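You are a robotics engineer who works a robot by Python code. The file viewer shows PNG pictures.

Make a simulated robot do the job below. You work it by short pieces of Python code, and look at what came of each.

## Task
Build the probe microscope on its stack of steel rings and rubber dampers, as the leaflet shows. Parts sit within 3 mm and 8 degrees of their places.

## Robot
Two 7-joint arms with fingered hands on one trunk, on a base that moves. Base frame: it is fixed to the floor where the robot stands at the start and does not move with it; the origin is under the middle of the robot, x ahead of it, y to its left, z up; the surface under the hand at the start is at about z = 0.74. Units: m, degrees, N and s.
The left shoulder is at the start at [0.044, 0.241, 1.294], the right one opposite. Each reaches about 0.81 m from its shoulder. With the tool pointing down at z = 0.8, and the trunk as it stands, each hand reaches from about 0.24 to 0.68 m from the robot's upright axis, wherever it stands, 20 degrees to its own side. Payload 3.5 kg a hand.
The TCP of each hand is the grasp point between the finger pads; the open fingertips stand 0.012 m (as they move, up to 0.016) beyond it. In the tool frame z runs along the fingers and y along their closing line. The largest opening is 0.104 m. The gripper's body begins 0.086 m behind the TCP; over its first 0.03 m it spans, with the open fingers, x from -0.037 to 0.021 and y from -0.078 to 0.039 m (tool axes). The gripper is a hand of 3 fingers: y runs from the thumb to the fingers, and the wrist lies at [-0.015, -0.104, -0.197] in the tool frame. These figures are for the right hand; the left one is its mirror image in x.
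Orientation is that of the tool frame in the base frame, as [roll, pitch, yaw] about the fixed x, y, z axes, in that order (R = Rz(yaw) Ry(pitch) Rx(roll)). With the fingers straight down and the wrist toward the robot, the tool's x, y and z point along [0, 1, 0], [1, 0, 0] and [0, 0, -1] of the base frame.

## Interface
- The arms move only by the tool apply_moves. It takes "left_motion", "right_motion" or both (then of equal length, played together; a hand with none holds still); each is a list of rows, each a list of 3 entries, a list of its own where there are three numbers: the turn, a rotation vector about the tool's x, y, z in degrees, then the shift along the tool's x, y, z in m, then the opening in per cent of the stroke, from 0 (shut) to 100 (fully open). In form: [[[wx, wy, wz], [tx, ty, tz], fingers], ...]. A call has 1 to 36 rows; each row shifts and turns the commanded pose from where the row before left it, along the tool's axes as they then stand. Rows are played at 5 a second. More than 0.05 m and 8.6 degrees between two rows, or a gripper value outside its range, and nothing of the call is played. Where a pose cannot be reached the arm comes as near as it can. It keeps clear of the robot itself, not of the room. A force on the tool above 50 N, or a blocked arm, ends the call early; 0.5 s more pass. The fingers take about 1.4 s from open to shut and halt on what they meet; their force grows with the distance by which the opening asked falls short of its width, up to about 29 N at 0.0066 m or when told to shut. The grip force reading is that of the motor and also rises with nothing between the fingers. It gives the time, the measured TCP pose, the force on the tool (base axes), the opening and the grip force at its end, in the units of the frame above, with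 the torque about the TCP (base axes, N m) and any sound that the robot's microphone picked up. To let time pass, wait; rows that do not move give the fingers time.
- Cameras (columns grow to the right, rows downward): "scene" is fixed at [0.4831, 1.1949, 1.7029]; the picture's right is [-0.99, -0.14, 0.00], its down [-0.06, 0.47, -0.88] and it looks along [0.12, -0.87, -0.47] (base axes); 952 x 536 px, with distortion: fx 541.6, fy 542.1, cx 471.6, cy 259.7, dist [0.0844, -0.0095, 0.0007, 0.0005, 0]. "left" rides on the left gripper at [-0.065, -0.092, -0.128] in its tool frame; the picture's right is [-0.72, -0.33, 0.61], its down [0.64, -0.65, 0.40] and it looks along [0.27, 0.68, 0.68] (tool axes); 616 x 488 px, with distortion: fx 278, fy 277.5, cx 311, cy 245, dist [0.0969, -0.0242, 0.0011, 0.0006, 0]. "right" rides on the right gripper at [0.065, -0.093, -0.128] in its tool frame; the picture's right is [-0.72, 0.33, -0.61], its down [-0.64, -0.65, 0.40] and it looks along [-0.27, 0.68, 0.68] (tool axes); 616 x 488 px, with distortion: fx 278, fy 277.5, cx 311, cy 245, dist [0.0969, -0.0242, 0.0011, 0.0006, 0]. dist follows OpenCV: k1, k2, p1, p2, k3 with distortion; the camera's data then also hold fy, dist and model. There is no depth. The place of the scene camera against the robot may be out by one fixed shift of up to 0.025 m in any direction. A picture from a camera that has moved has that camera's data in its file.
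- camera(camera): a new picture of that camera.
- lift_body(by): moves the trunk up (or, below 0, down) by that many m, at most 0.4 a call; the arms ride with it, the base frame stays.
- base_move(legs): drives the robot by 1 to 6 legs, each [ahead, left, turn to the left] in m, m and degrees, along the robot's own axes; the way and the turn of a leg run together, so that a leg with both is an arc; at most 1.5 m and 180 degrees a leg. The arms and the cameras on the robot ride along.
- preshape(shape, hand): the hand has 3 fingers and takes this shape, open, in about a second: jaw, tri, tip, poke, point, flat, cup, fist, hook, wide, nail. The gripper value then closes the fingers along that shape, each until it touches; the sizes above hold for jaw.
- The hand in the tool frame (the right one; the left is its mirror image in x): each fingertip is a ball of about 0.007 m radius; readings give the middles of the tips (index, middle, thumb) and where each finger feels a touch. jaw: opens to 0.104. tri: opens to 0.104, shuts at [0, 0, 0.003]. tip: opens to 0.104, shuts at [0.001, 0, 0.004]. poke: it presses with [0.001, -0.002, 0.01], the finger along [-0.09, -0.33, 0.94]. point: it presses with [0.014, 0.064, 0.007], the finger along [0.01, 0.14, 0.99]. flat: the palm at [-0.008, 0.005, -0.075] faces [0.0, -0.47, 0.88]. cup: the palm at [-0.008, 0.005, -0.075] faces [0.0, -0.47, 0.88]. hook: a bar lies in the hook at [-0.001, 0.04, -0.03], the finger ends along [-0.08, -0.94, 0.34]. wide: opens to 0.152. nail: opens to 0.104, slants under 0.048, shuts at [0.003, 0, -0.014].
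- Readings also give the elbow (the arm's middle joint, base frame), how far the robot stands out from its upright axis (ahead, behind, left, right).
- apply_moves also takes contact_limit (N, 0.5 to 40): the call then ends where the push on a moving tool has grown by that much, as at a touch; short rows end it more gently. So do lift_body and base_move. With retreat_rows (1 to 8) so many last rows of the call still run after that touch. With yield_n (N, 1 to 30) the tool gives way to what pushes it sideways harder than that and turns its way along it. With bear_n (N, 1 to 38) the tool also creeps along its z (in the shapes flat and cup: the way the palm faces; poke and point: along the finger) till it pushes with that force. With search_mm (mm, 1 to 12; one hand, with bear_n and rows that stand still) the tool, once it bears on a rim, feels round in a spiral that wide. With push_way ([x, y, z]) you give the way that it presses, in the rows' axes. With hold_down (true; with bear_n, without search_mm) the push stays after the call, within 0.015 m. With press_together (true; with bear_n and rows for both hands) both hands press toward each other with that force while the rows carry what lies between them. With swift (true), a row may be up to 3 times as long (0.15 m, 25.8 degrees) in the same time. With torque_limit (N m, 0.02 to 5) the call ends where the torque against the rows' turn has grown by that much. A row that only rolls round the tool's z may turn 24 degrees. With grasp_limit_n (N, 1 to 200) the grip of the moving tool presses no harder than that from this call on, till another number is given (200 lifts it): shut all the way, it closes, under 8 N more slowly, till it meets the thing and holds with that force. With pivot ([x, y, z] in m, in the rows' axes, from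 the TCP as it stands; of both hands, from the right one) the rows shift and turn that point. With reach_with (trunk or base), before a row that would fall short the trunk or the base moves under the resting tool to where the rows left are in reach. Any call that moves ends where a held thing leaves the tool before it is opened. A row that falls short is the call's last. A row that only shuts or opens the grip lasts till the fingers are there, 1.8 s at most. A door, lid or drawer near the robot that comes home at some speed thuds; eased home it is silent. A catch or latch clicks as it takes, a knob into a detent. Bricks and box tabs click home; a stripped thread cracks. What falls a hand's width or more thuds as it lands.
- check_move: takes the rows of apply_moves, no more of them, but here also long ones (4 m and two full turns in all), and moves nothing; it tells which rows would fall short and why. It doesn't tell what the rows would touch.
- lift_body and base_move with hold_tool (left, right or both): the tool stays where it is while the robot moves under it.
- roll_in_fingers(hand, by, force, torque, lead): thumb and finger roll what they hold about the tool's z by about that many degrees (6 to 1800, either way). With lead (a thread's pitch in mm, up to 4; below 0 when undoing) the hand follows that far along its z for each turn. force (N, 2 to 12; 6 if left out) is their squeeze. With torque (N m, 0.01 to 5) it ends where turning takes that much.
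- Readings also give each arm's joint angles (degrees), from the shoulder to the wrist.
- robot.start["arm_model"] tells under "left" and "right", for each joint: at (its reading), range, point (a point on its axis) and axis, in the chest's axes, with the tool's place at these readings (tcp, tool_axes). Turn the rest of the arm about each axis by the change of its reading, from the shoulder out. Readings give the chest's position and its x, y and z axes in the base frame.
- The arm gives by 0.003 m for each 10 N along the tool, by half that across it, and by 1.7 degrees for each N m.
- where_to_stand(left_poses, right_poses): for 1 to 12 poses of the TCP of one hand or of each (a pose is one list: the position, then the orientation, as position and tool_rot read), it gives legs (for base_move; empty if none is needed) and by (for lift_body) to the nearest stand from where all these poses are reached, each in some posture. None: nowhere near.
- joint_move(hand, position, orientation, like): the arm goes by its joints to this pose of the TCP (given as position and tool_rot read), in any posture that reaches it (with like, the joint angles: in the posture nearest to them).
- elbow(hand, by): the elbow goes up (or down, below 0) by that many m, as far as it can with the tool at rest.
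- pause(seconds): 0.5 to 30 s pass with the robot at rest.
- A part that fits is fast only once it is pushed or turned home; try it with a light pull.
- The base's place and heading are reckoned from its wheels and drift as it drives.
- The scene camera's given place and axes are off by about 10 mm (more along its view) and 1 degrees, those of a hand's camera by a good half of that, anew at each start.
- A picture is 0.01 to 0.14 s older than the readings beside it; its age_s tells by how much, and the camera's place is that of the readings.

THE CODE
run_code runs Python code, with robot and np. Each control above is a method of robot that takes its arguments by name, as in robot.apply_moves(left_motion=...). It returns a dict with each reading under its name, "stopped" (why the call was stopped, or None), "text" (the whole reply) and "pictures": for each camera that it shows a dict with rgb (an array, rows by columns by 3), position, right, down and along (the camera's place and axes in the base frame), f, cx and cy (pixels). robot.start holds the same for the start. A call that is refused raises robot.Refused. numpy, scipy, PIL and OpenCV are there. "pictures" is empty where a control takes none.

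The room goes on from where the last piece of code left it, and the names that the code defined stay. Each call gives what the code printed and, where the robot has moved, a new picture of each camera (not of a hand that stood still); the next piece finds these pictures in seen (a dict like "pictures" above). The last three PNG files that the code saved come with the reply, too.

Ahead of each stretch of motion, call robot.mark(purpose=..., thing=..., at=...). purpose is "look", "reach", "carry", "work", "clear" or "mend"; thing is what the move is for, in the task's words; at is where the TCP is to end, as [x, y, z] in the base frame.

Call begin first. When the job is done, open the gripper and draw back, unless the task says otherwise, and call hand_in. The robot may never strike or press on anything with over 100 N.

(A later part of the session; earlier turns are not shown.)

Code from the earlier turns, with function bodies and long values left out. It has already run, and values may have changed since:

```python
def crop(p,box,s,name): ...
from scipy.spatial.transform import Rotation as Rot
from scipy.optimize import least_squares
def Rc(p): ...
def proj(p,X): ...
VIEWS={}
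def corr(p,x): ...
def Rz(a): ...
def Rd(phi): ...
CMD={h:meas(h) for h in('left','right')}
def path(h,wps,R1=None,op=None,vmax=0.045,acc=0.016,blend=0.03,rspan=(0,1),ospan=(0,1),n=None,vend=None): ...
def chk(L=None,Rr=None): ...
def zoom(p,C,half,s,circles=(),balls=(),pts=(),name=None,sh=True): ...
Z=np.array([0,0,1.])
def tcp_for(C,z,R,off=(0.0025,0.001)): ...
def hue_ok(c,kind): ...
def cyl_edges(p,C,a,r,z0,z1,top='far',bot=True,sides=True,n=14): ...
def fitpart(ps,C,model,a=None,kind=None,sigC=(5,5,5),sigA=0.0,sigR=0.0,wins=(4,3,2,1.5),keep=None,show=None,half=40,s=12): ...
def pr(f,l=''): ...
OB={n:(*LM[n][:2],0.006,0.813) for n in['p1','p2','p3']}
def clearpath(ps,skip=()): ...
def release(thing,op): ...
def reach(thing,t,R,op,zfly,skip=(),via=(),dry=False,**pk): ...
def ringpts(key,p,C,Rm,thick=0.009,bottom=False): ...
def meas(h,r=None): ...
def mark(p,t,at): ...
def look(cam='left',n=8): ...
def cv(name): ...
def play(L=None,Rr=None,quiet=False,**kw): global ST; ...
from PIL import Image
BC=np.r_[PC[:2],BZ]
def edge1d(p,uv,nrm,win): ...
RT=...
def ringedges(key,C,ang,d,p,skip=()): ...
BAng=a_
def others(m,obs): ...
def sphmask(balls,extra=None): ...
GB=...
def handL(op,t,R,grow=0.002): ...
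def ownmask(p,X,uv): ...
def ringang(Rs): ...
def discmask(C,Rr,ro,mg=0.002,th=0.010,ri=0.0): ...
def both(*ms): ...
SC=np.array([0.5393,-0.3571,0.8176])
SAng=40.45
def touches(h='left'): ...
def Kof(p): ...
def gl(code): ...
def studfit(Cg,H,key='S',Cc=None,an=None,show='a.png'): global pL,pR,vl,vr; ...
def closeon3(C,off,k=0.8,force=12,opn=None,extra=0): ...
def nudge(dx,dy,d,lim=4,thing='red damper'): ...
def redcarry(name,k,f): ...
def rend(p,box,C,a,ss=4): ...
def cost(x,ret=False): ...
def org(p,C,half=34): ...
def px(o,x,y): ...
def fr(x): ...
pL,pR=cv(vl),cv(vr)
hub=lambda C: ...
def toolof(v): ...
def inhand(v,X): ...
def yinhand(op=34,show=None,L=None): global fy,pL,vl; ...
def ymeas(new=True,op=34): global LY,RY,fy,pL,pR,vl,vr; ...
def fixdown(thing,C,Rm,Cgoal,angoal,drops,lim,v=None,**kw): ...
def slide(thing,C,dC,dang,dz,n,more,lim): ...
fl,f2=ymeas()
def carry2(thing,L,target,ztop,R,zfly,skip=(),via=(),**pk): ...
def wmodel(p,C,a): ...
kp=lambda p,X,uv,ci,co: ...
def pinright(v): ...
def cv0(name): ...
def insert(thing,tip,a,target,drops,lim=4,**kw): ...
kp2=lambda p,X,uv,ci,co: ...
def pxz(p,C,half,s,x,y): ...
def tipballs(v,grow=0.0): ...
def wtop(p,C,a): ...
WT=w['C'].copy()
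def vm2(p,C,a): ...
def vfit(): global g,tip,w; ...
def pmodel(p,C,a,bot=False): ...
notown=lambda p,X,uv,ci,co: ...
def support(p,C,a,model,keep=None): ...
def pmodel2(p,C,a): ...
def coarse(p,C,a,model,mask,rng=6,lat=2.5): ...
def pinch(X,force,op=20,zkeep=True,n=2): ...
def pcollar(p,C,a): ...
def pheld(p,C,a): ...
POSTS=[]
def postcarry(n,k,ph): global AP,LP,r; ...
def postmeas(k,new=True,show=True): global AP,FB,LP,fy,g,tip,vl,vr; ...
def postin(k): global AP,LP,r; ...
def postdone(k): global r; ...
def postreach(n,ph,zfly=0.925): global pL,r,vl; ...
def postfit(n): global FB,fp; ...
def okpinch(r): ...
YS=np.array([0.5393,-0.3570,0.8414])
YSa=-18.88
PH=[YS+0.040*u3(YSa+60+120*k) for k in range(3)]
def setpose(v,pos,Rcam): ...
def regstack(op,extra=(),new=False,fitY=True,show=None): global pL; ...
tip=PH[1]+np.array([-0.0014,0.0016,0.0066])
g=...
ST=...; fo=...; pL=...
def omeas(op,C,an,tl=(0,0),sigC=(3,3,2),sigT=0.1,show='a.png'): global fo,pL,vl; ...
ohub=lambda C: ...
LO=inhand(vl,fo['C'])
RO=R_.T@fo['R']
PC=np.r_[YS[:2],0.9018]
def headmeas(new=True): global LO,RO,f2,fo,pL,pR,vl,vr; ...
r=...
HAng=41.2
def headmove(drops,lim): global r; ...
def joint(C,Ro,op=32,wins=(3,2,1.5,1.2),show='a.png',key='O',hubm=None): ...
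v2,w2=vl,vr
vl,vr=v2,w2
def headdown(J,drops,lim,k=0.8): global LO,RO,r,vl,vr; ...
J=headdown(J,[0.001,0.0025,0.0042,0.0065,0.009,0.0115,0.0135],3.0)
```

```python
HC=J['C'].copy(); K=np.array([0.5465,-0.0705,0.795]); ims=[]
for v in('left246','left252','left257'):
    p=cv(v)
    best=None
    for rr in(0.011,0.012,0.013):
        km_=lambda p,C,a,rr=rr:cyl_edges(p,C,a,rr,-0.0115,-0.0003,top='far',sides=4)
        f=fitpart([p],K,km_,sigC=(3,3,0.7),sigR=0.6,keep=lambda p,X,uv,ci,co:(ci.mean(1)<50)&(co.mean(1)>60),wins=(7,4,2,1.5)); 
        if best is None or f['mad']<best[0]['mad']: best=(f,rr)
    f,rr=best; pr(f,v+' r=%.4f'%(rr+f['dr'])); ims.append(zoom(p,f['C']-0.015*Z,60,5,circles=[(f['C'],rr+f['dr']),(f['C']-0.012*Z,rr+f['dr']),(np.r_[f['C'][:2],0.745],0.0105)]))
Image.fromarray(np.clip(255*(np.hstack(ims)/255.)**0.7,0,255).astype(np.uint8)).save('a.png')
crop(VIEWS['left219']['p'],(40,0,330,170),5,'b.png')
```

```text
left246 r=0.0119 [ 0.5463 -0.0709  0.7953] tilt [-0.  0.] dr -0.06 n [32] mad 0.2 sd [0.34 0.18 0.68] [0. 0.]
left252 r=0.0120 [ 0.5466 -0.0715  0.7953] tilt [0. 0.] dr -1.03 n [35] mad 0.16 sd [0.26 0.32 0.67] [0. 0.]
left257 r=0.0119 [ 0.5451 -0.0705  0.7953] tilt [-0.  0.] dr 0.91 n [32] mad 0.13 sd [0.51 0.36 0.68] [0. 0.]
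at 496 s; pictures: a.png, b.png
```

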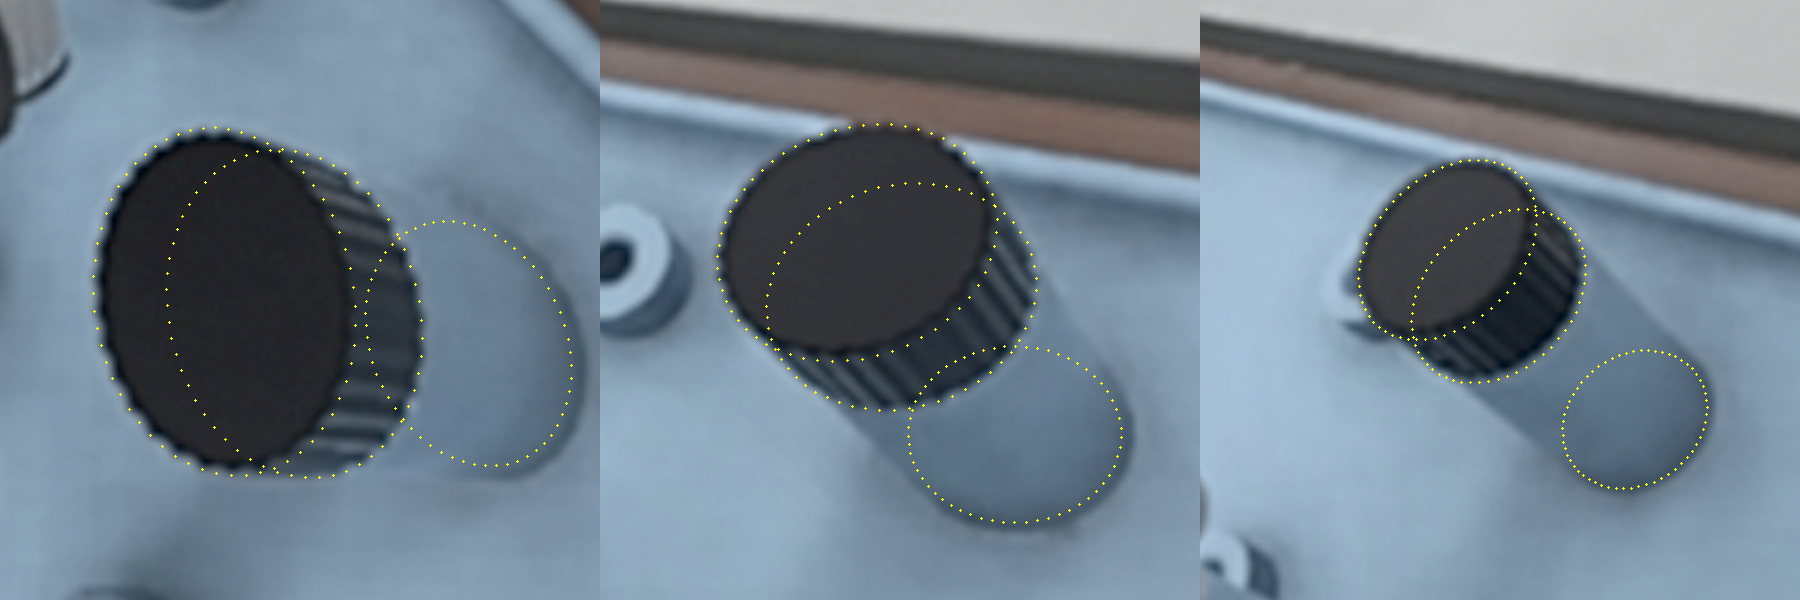

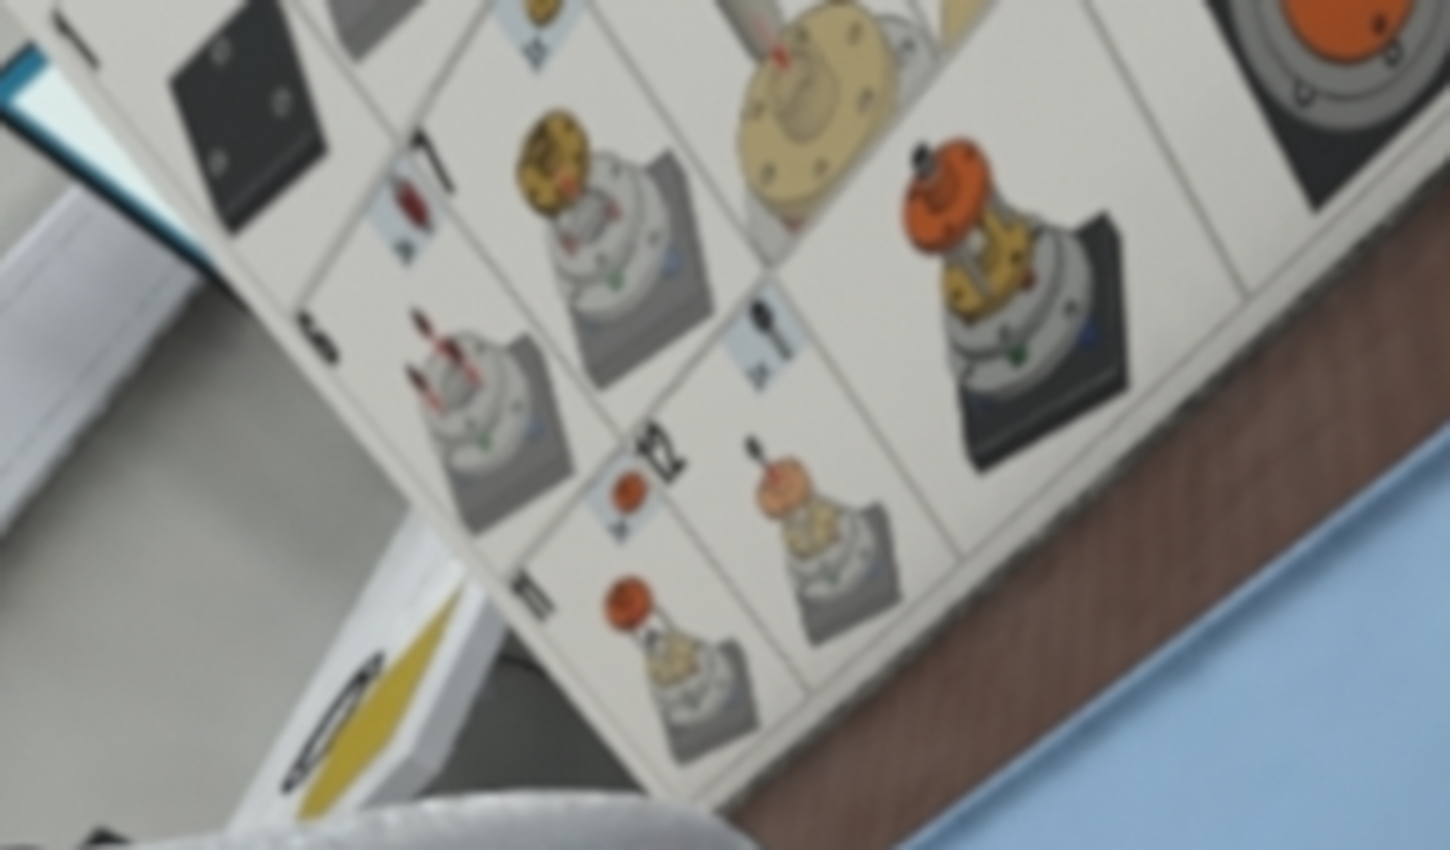

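```python
t_,R_=toolof(vl); CMD['left']=(t_,Rot.from_matrix([R_,meas('left')[1]]).mean().as_matrix()); r=release('orange head',54)
OB['H']=(HC[0],HC[1],0.050,0.904); OB['Hh']=(HC[0],HC[1],0.019,0.924)
K=np.array([0.5460,-0.0709,0.7952]); OB['k']=(K[0],K[1],0.012,0.7955)
R=Rd(-40); t=tcp_for(K,K[2]-0.0016,R,(0.004,-0.0005))
r=reach('probe',t,R,42,0.9,skip=['ST','S2','Y2','Yh2','H'],via=[[0.54,-0.24,0.955]],ospan=(0.3,0.7),vend=0.008)
def kmodel(p,C,a): return cyl_edges(p,C,a,0.0119,-0.0117,-0.0003,top='far',sides=4)
def kfit(C,op,sigC=(3,3,0.5),ps=None,**kw):
    global fk_
    t_,R_=toolof(vl); HB=handL(op,t_,R_,0.001)
    fk_=fitpart(ps or [pL],C,kmodel,sigC=sigC,sigR=0.08,keep=lambda p,X,uv,ci,co:(ci.mean(1)<62)&(co.mean(1)>ci.mean(1)+25)&sphmask(HB)(p,X,uv),wins=(6,4,2,1.5),show='a.png',half=45,s=10,**kw); pr(fk_); print('in hand',(inhand(vl,fk_['C'])*1e3).round(1))
vl=look('left',6); pL=cv(vl); t_,R_=toolof(vl); dz=t_[2]-(t_[2]+meas('left')[0][2]+CMD['left'][0][2])/3
kfit(K+dz*Z,42)
```

```text
14 rows, clearance [(8.0, 'Hh'), (8.6, 'k'), (9.0, 'P1'), (11.9, 'P2')]
t=500.3 left stop=None pos=[ 0.5426 -0.0742  0.7942] rot=[179.8, 0.0, 50.9] err=[-1.2  0.1  0.6] [-0.1 -0.2  0.3] F=[-0.5, 0.9, -0.8] M=[-0.02, 0.0, -0.01] open=0.0436 grip=0.1
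   tips [[-0.0054, 0.0294, 0.0035], [0.011, 0.0288, 0.003], [0.0, -0.0305, 0.0032]] q [53.7, 81.8, -79.5, 116.9, 34.0, -34.6, 54.2] chest [0.0213, -0.1948, 1.1772]
 [ 0.5472 -0.0708  0.7953] tilt [-0. -0.] dr 0.09 n [26] mad 0.17 sd [0.39 0.06 0.44] [0. 0.]
in hand [ 5.   1.1 -2. ]
at 500 s; pictures: scene, left, a.png
```

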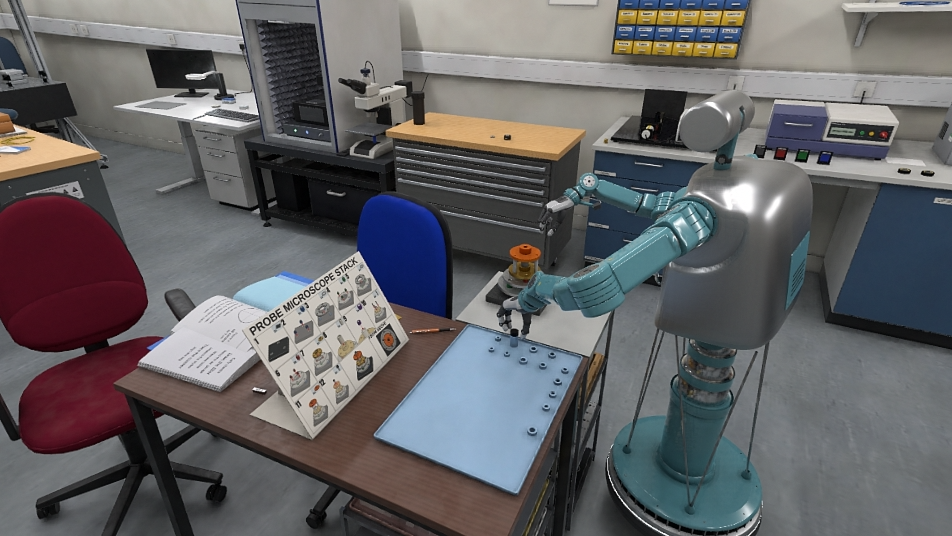

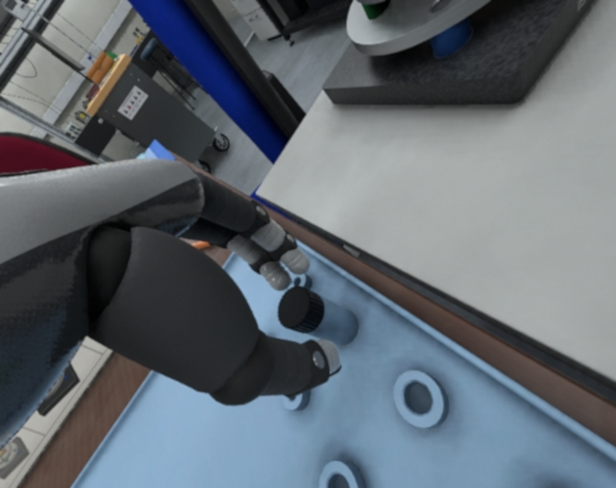

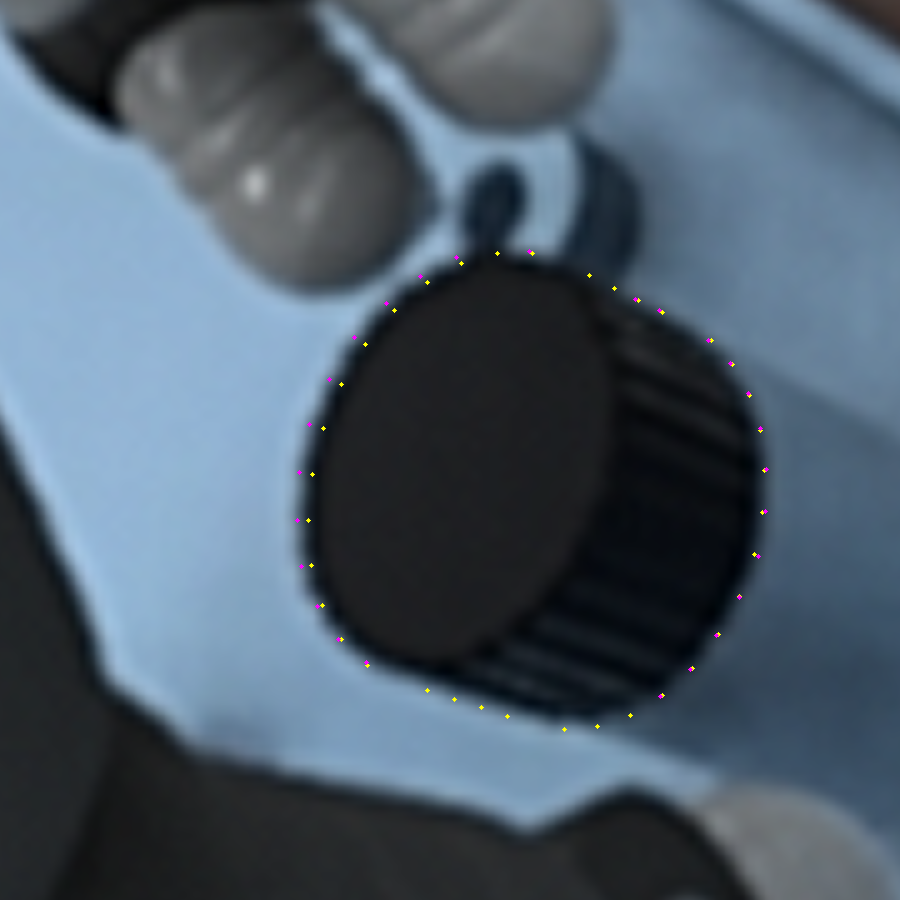

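```python
p,Q=CMD['left']; dw=Q@np.array([0.0007,0.0013,0])
r=play([(p+dw,Q,34),(p+dw,Q,0),(p+dw,Q,0),(p+dw,Q,0)],grasp_limit_n=12)
T=r['left_touch']; assert all(T) and r['left_finger_force']>4
OB.pop('k'); t0,R0=CMD['left']; LK=np.array([0.0045,-0.0003,-0.002]); AK=R0.T@Z
HH=np.r_[HC[:2],HC[2]+0.020]; Rg=Rz(-12)@R0; tg=HH+(0.050+0.007)*Z-Rg@LK
ps=path('left',[t0+0.075*Z,[0.541,-0.20,0.985],[tg[0],tg[1]+0.01,0.998],tg],Rg,0,blend=0.03,acc=0.008,vend=0.006,vmax=0.04,rspan=(0.3,0.85))
print(len(ps),[((p-t0)*1e3).round(1).tolist() for p,_,_ in ps[:5]],[(round(p[1],3),round(p[2]-0.048,3)) for p,_,_ in ps[5:]]); c=chk(ps)
if 'every row' in c['text']:
    mark('carry','probe',tg-0.045*Z); r=play(ps)
    vl=look('left',6); vr=look('right',6); pinright(vr); t_,R_=toolof(vl)
    Image.fromarray(np.hstack([zoom(cv(v),HH+0.025*Z,60,7.5) for v in(vl,vr)])).save('a.png')
```

```text
t=502.4 left stop=None pos=[ 0.544  -0.0736  0.7931] rot=[179.8, 0.0, 50.9] err=[-0.9  1.  -0.7] [-0.1 -0.1  0.2] F=[0.3, -0.2, -0.1] M=[-0.03, 0.01, -0.02] open=0.0154 grip=9.0
   tips [[-0.007, 0.013, 0.0041], [0.0116, 0.0161, 0.0042], [-0.0002, -0.0167, 0.0034]] q [53.8, 81.8, -79.5, 116.7, 34.3, -34.6, 53.9] chest [0.0212, -0.1948, 1.1772]
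   > left_mean force: [-0.16, 0.07, 0.66]
   > left_touch: [[-0.0037, 0.0098, 0.0043], [0.0074, 0.0108, 0.0042], [0.0002, -0.0115, 0.0032]]
16 [[0.0, 0.0, 5.5], [0.0, 0.0, 18.7], [0.0, 0.0, 39.8], [-0.1, -3.8, 68.3], [-0.7, -24.7, 97.9]] [(np.float64(-0.128), np.float64(0.87)), (np.float64(-0.156), np.float64(0.897)), (np.float64(-0.185), np.float64(0.923)), (np.float64(-0.221), np.float64(0.938)), (np.float64(-0.259), np.float64(0.942)), (np.float64(-0.292), np.float64(0.945)), (np.float64(-0.318), np.float64(0.947)), (np.float64(-0.339), np.float64(0.947)), (np.float64(-0.353), np.float64(0.941)), (np.float64(-0.359), np.float64(0.934)), (np.float64(-0.36), np.float64(0.931))]
every row is in reach
left fingertips at the last pose, as now bent (base frame): [[0.531, -0.368, 0.975], [0.547, -0.359, 0.975], [0.518, -0.34, 0.976]]
t=505.9 left stop=None pos=[ 0.5353 -0.3591  0.9787] rot=[179.8, -0.2, 38.6] err=[-0.8  1.3 -0.1] [-0.  -0.3 -0.1] F=[-0.8, 0.1, -0.2] M=[0.01, -0.03, -0.01] open=0.0164 grip=12.0
   tips [[-0.0062, 0.0139, 0.0048], [0.0116, 0.0161, 0.0042], [-0.0003, -0.0159, 0.0019]] q [86.2, 36.8, -72.4, 101.8, 57.1, -73.7, 42.6] chest [0.0223, -0.1942, 1.1742]
   > left_touch: [[-0.0041, 0.0092, 0.0034], [0.0093, 0.012, 0.004], [0.0008, -0.0114, 0.0032]]
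at 506 s; pictures: scene, left, a.png
```

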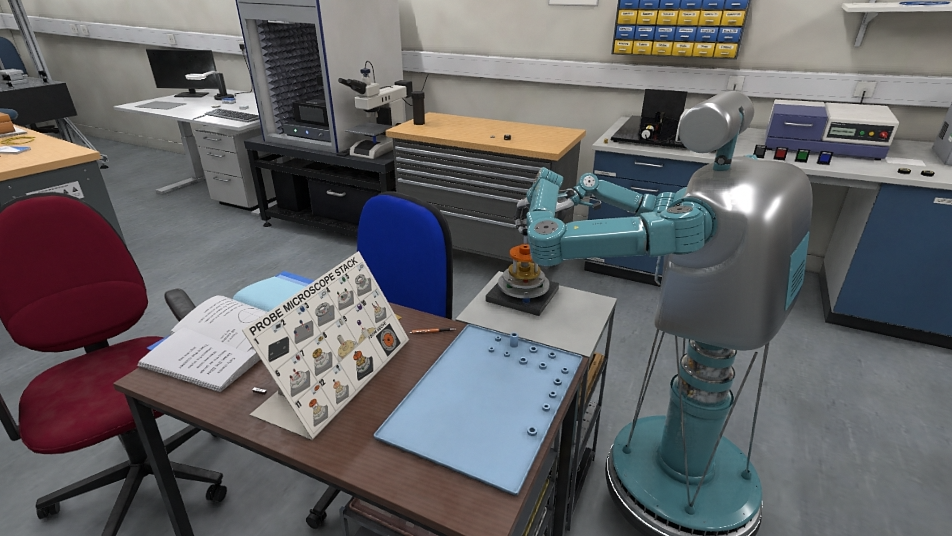

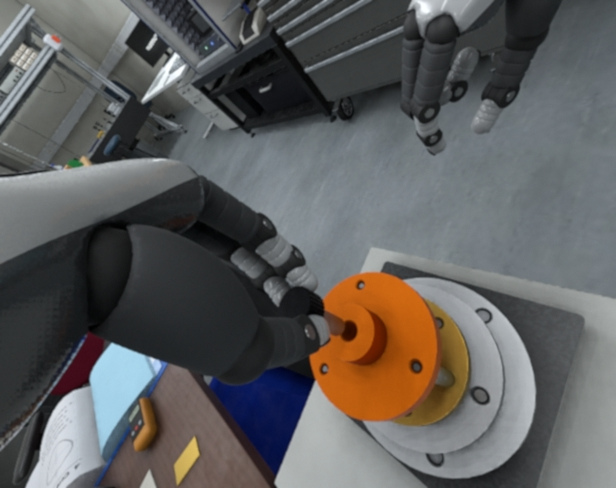

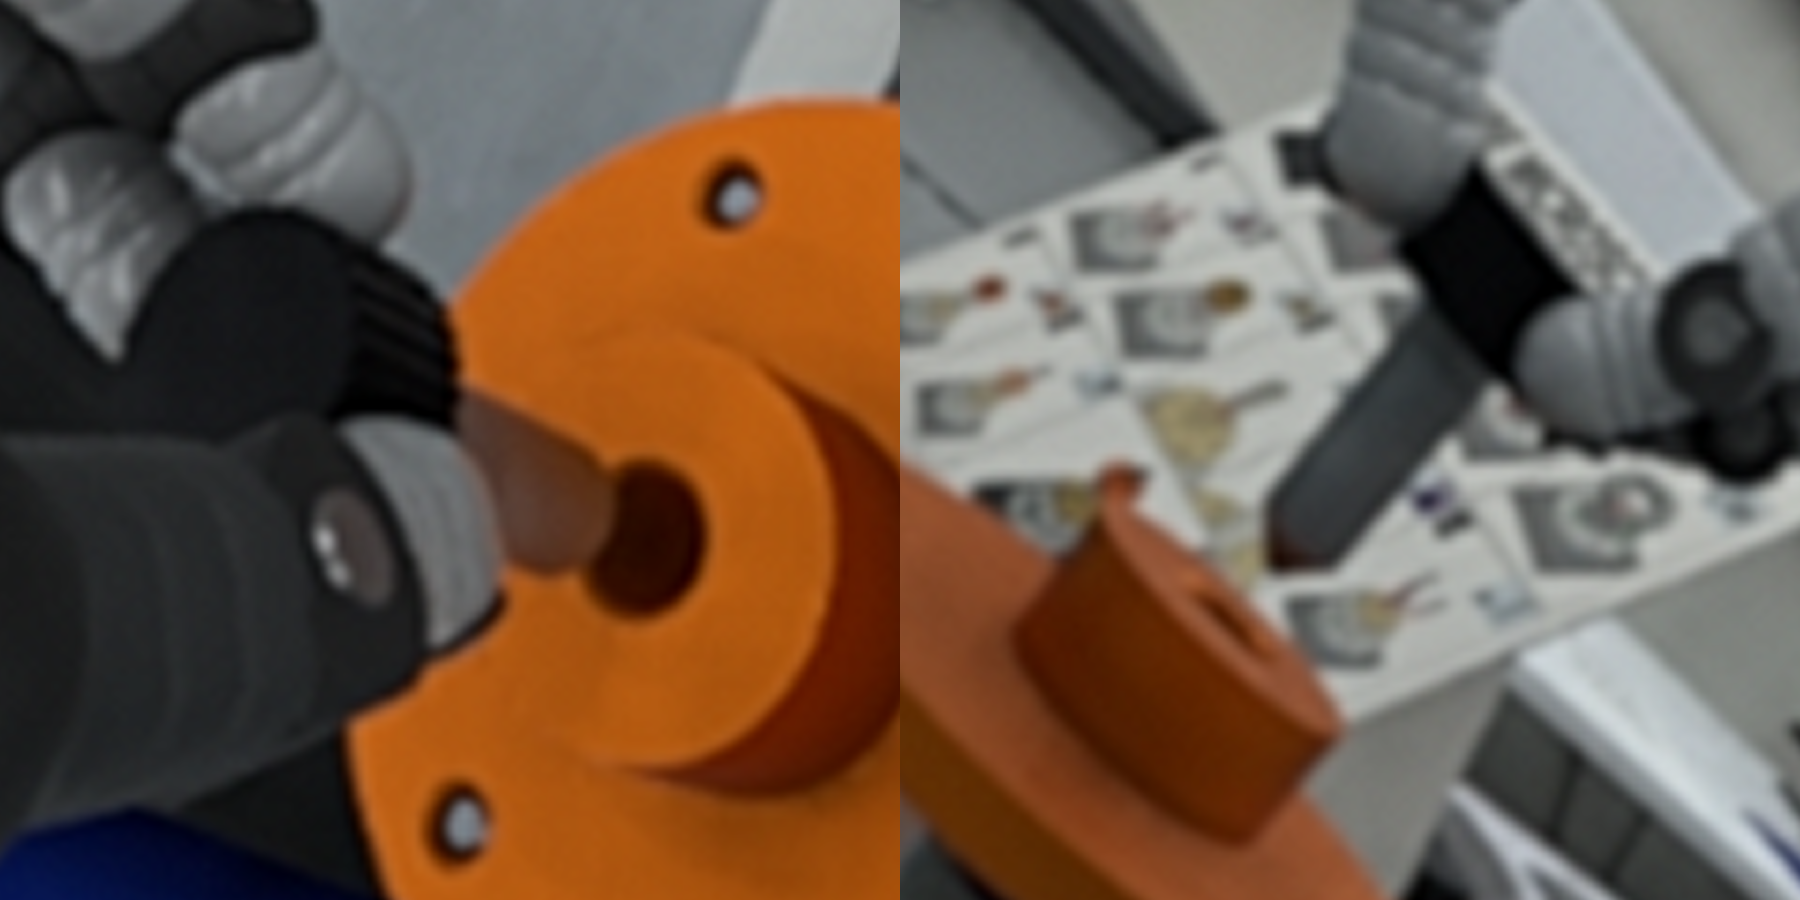

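```python
def rodfit(op=16,zmin=0.001):
    global J,g,pL,pR,tip,HH
    t_,R_=toolof(vl); Ck=t_+R_@LK; _oh=ohub
    globals()['ohub']=lambda C:others(_oh(C),[(Ck-0.012*Z,0.012,0.012),(Ck-0.05*Z,0.006,0.04)])
    try: J=joint(HC,Rz(41.4),op=op,wins=(5,3,2,1.5,1.2))
    finally: globals()['ohub']=_oh
    pL,pR=cv(vl),cv(vr); HH=J['C']+0.020*J['R'][:,2]; t_,R_=toolof(vl); Ck=t_+R_@LK; HB=handL(op,t_,R_,0.001)
    def rm(p,C,a): return cyl_edges(p,C,a,0.0058,-0.042,-0.014,top=None,bot=False,sides=14)+cyl_edges(p,C,a,0.012,-0.0118,-0.0003,top='far',sides=3)
    def kp_(p,X,uv,ci,co):
        hid=others(lambda p,X,uv:np.ones(len(X),bool),[(Ck-0.012*Z,0.0108,0.012)])(p,X,uv)|(X[:,2]>Ck[2]-0.0125)
        return sphmask(HB)(p,X,uv)&hid&(X[:,2]>HH[2]+zmin)
    g=fitpart([pL,pR],Ck,rm,a=R_@AK,sigC=(1.5,1.5,1.5),sigA=2,sigR=0.15,keep=kp_,wins=(4,3,2,1.5),show='a.png',half=60,s=7.5); pr(g)
    tip=g['C']-0.049*g['a']; print('top',((g['C']-HH)*1e3).round(2),'tip',((tip-HH)*1e3).round(2),'in hand',(inhand(vl,g['C'])*1e3).round(1))
    Image.fromarray(np.hstack([zoom(p,HH+0.008*Z,30,15,circles=[(HH,0.0067),(HH,0.019),(tip,0.0005,(255,0,0)),(tip+0.006*g['a'],0.0058,(255,0,0))]) for p in(pL,pR)])).save('b.png')
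rodfit()
```

```text
cam [ 0.   -0.02 -0.02] [-1.8 -0.7  1.8] [('S', 25, 0.22), ('B', 40, 0.18), ('Y', 38, 0.13), ('OL', 113, 0.1), ('OR', 60, 0.09), ('Ob', 25, 0.37)]
centre [-0.1  -0.29  1.91] ang 41.25 lean [ 0.01 -0.06] sd [0.1  0.11 0.08] [0.08 0.1  0.16] in hand [ 5.  -0.7 74. ]
 [ 0.5394 -0.3588  0.9806] tilt [-0.5 -2. ] dr 0.04 n [17, 38] mad 0.09 sd [0.12 0.13 0.08] [0.2 0.2]
top [ 0.22 -1.5  56.9 ] tip [0.68 0.24 7.93] in hand [ 4.6  0.9 -2.9]
at 506 s; pictures: a.png, b.png
```

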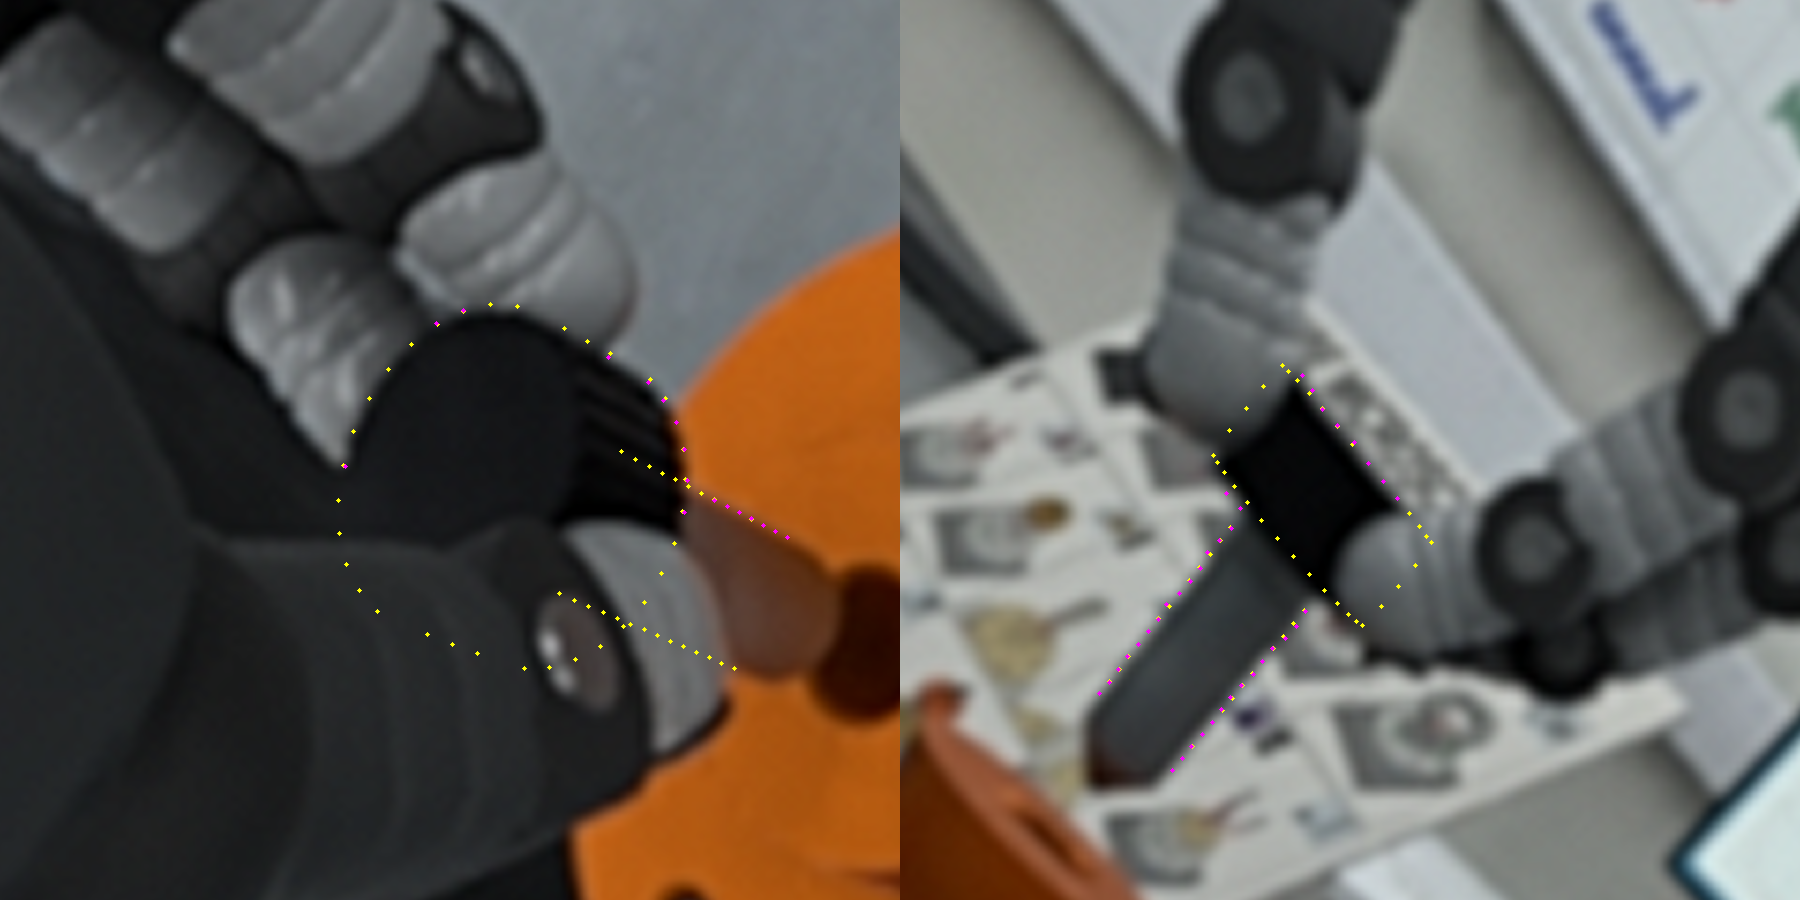

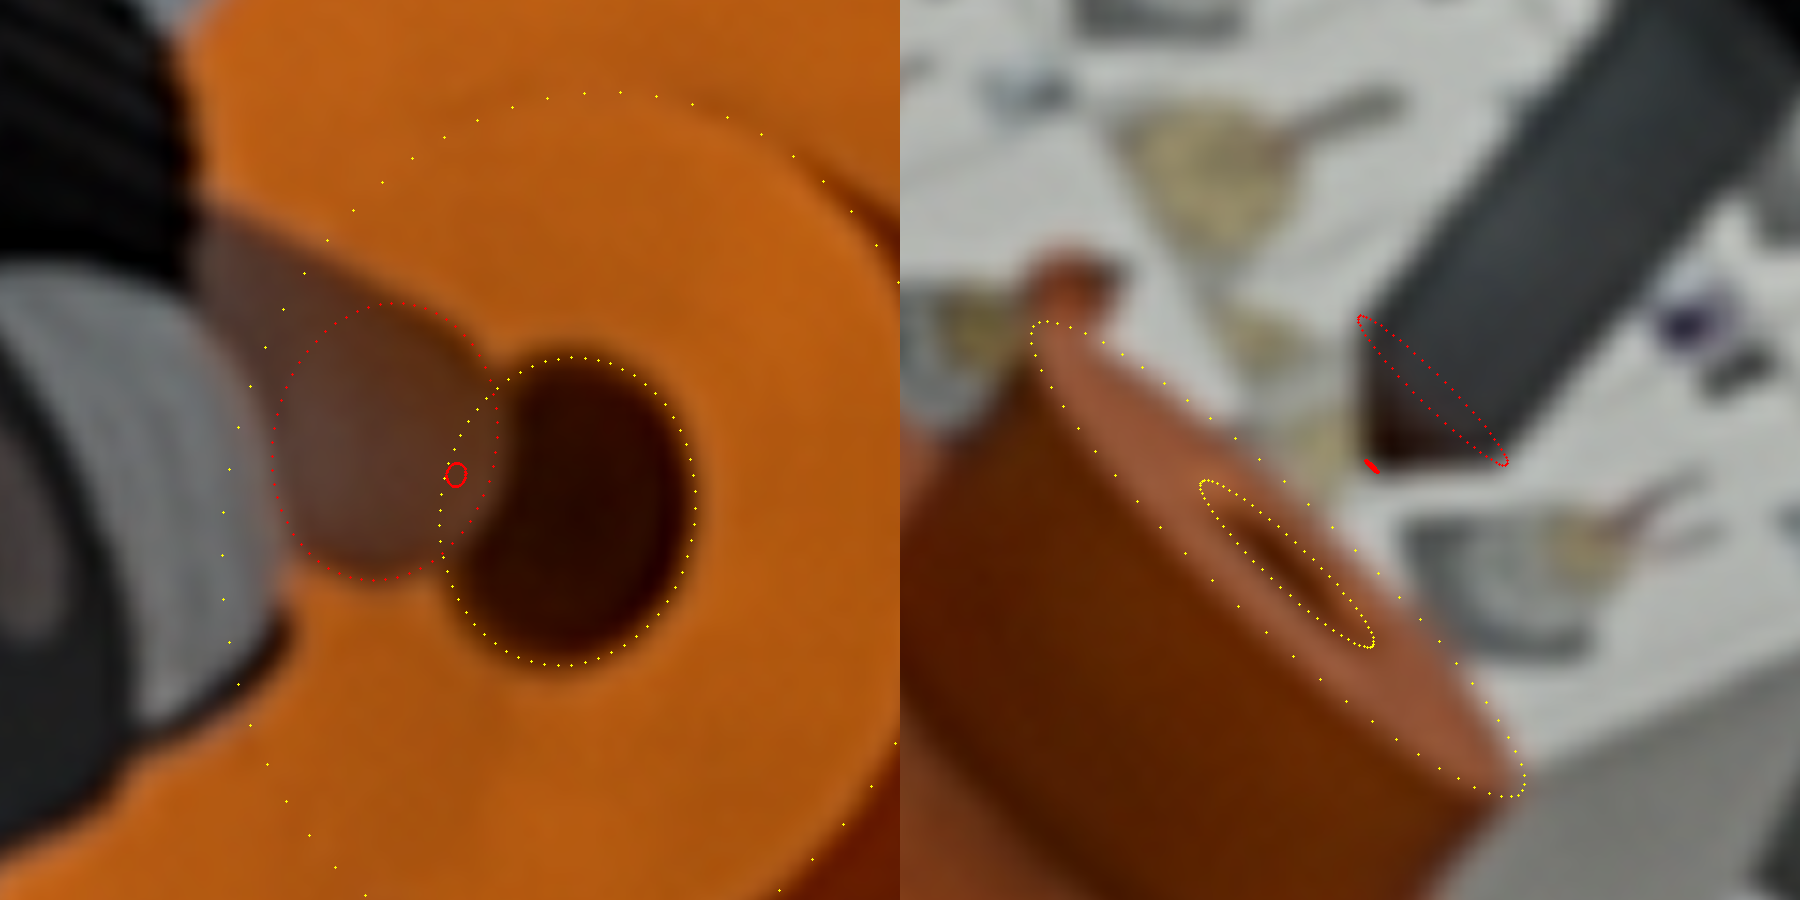

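```python
t_,R_=toolof(vl); LK=inhand(vl,g['C']); AK=R_.T@g['a']
r=insert('probe',tip-[0.0003,0,0],g['a'],HH,[0.002,0.006,0.011,0.016,0.021,0.026,0.031,0.036,0.040,0.043,0.0455],3.0)
vl=look('left',6); vr=look('right',6); pinright(vr); t_,R_=toolof(vl)
print(((t_+R_@LK-HH)*1e3).round(1))
Image.fromarray(np.hstack([zoom(cv(v),HH+0.005*Z,45,10,circles=[(HH+0.012*Z,0.012),(HH,0.019)]) for v in(vl,vr)])).save('a.png')
```

```text
t=508.9 left stop=stopped in row 11 (left hand): the force on the tool changed by as much as was asked; the commanded pose now lies on the row's line, as far along as the tool got pos=[ 0.5336 -0.3586  0.9364] rot=[178.6, 1.6, 38.5] err=[-1.7  0.9  4. ] [-0.   0.1 -0. ] F=[-1.0, 0.2, -1.2] M=[0.01, 0.02, 0.0] open=0.0167 grip=11.9
   tips [[-0.006, 0.0142, 0.0039], [0.011, 0.0155, 0.0023], [0.0, -0.0174, 0.0031]] q [80.3, 38.3, -73.1, 102.2, 52.5, -67.7, 43.5] chest [0.0223, -0.1941, 1.1742]
   > left_touch: [[-0.0045, 0.0094, 0.0037], [0.0089, 0.0107, 0.0028], [0.0018, -0.0124, 0.0038]]
[-0.6  2.7 13.9]
at 509 s; pictures: scene, left, a.png
```

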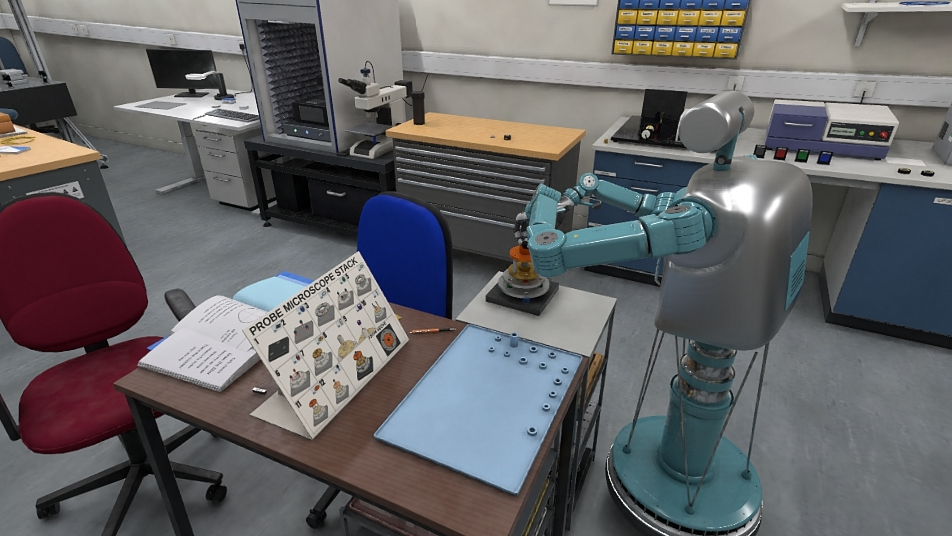

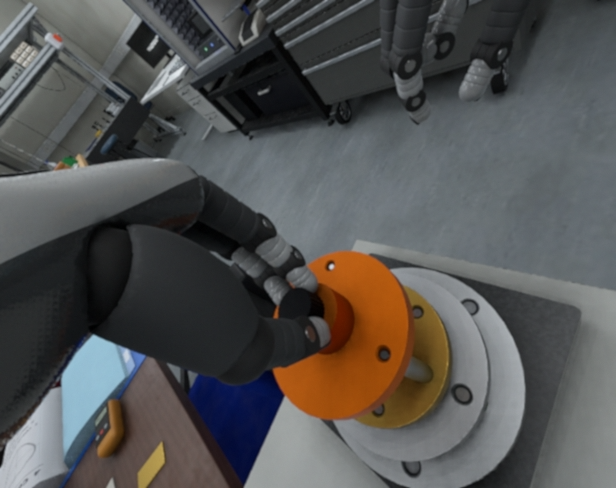

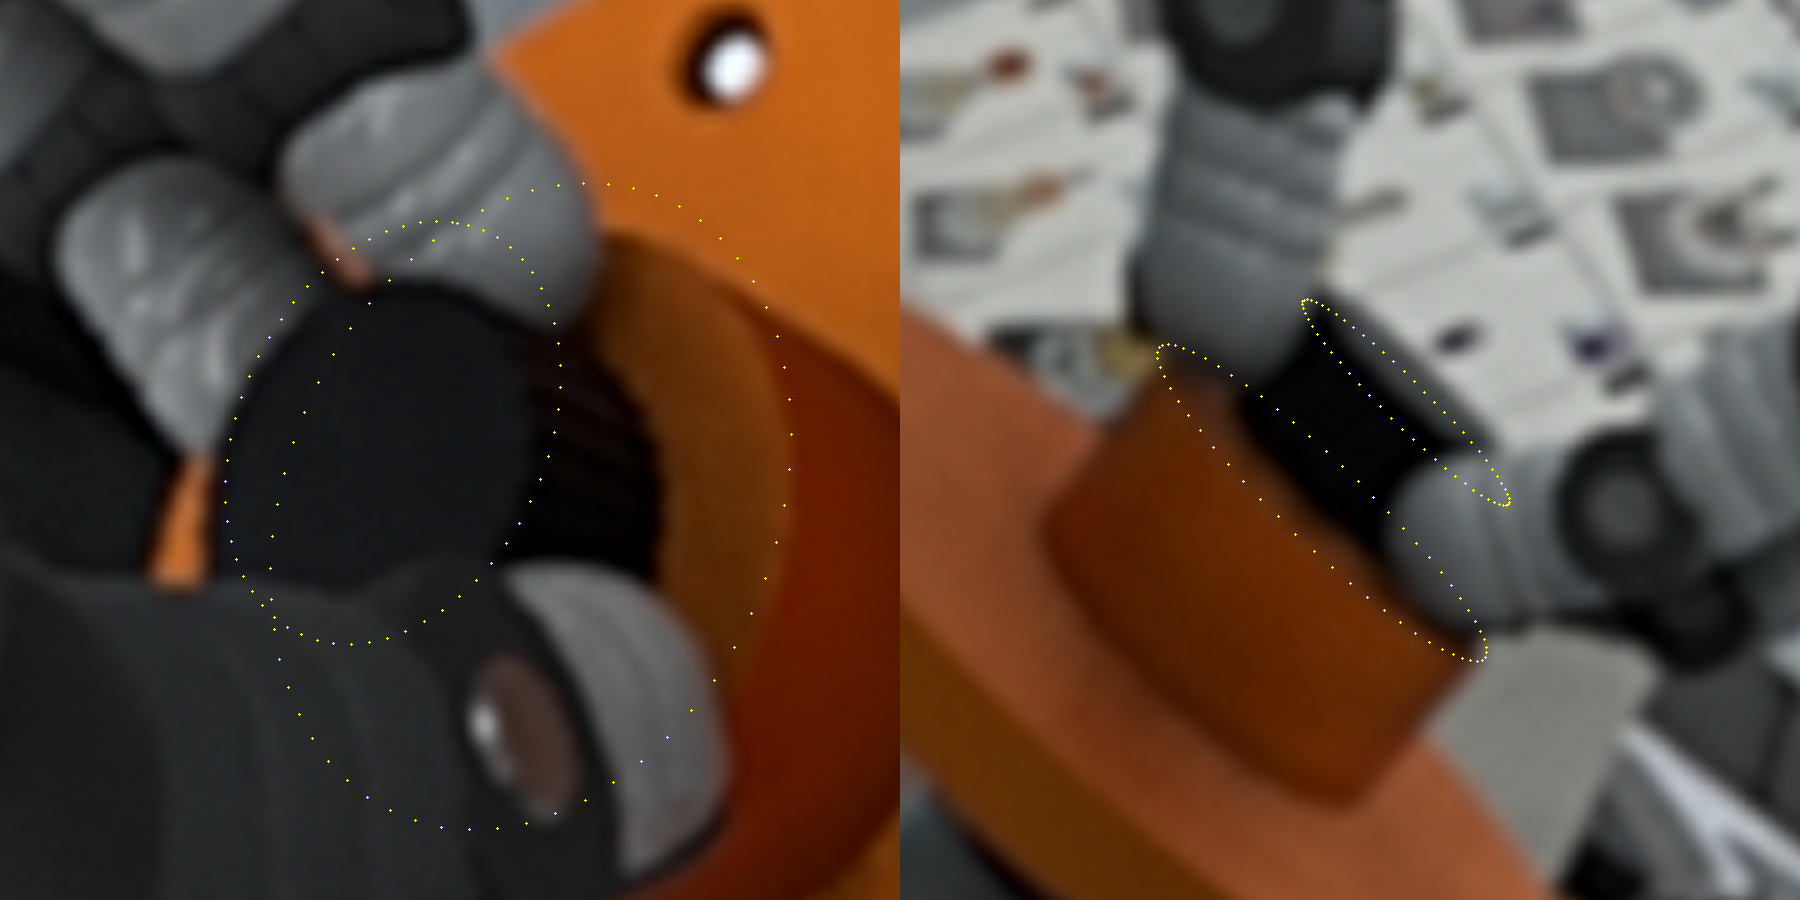

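```python
t_,R_=toolof(vl); CMD['left']=((t_+meas('left')[0])/2,Rot.from_matrix([R_,meas('left')[1]]).mean().as_matrix())
r=release('probe',46); t0,R0=CMD['left']; OB['K2']=(HH[0],HH[1],0.012,0.938)
tg=np.array([0.505,-0.265,1.0])
ps=path('left',[t0+0.045*Z,tg],Rd(-50),70,blend=0.025,acc=0.011,vend=0.008,ospan=(0.15,1)); print(len(ps),clearpath(ps,['ST','S2','Y2','Yh2','H','Hh'])); c=chk(ps)
mark('clear','probe',tg); r=play(ps)
vl=look('left',10); vr=look('right',10); pinright(vr); vs=look('scene',12)
Image.fromarray(np.hstack([zoom(cv(vl),SC+0.04*Z,125,3.6),zoom(cv(vr),SC+0.03*Z,150,3)])).save('a.png')
```

```text
8 [(9.7, 'K2'), (26.5, 'P2'), (26.8, 'P1'), (43.8, 'P0')]
every row is in reach
left fingertips at the last pose, as now bent (base frame): [[0.514, -0.287, 0.996], [0.527, -0.276, 0.996], [0.478, -0.235, 0.997]]
t=512.4 left stop=None pos=[ 0.5046 -0.265   0.9997] rot=[179.8, 0.1, 40.4] err=[-0.4  0.  -0.3] [-0.2 -0.1 -0.2] F=[-0.9, 0.7, 0.3] M=[-0.01, 0.01, 0.0] open=0.0729 grip=0.0
   tips [[-0.0064, 0.0435, 0.004], [0.0106, 0.0432, 0.0039], [0.0003, -0.0437, 0.0023]] q [83.5, 53.9, -66.5, 121.9, 61.5, -78.0, 46.3] chest [0.0223, -0.1941, 1.1742]
at 512 s; pictures: scene, left, a.png
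```

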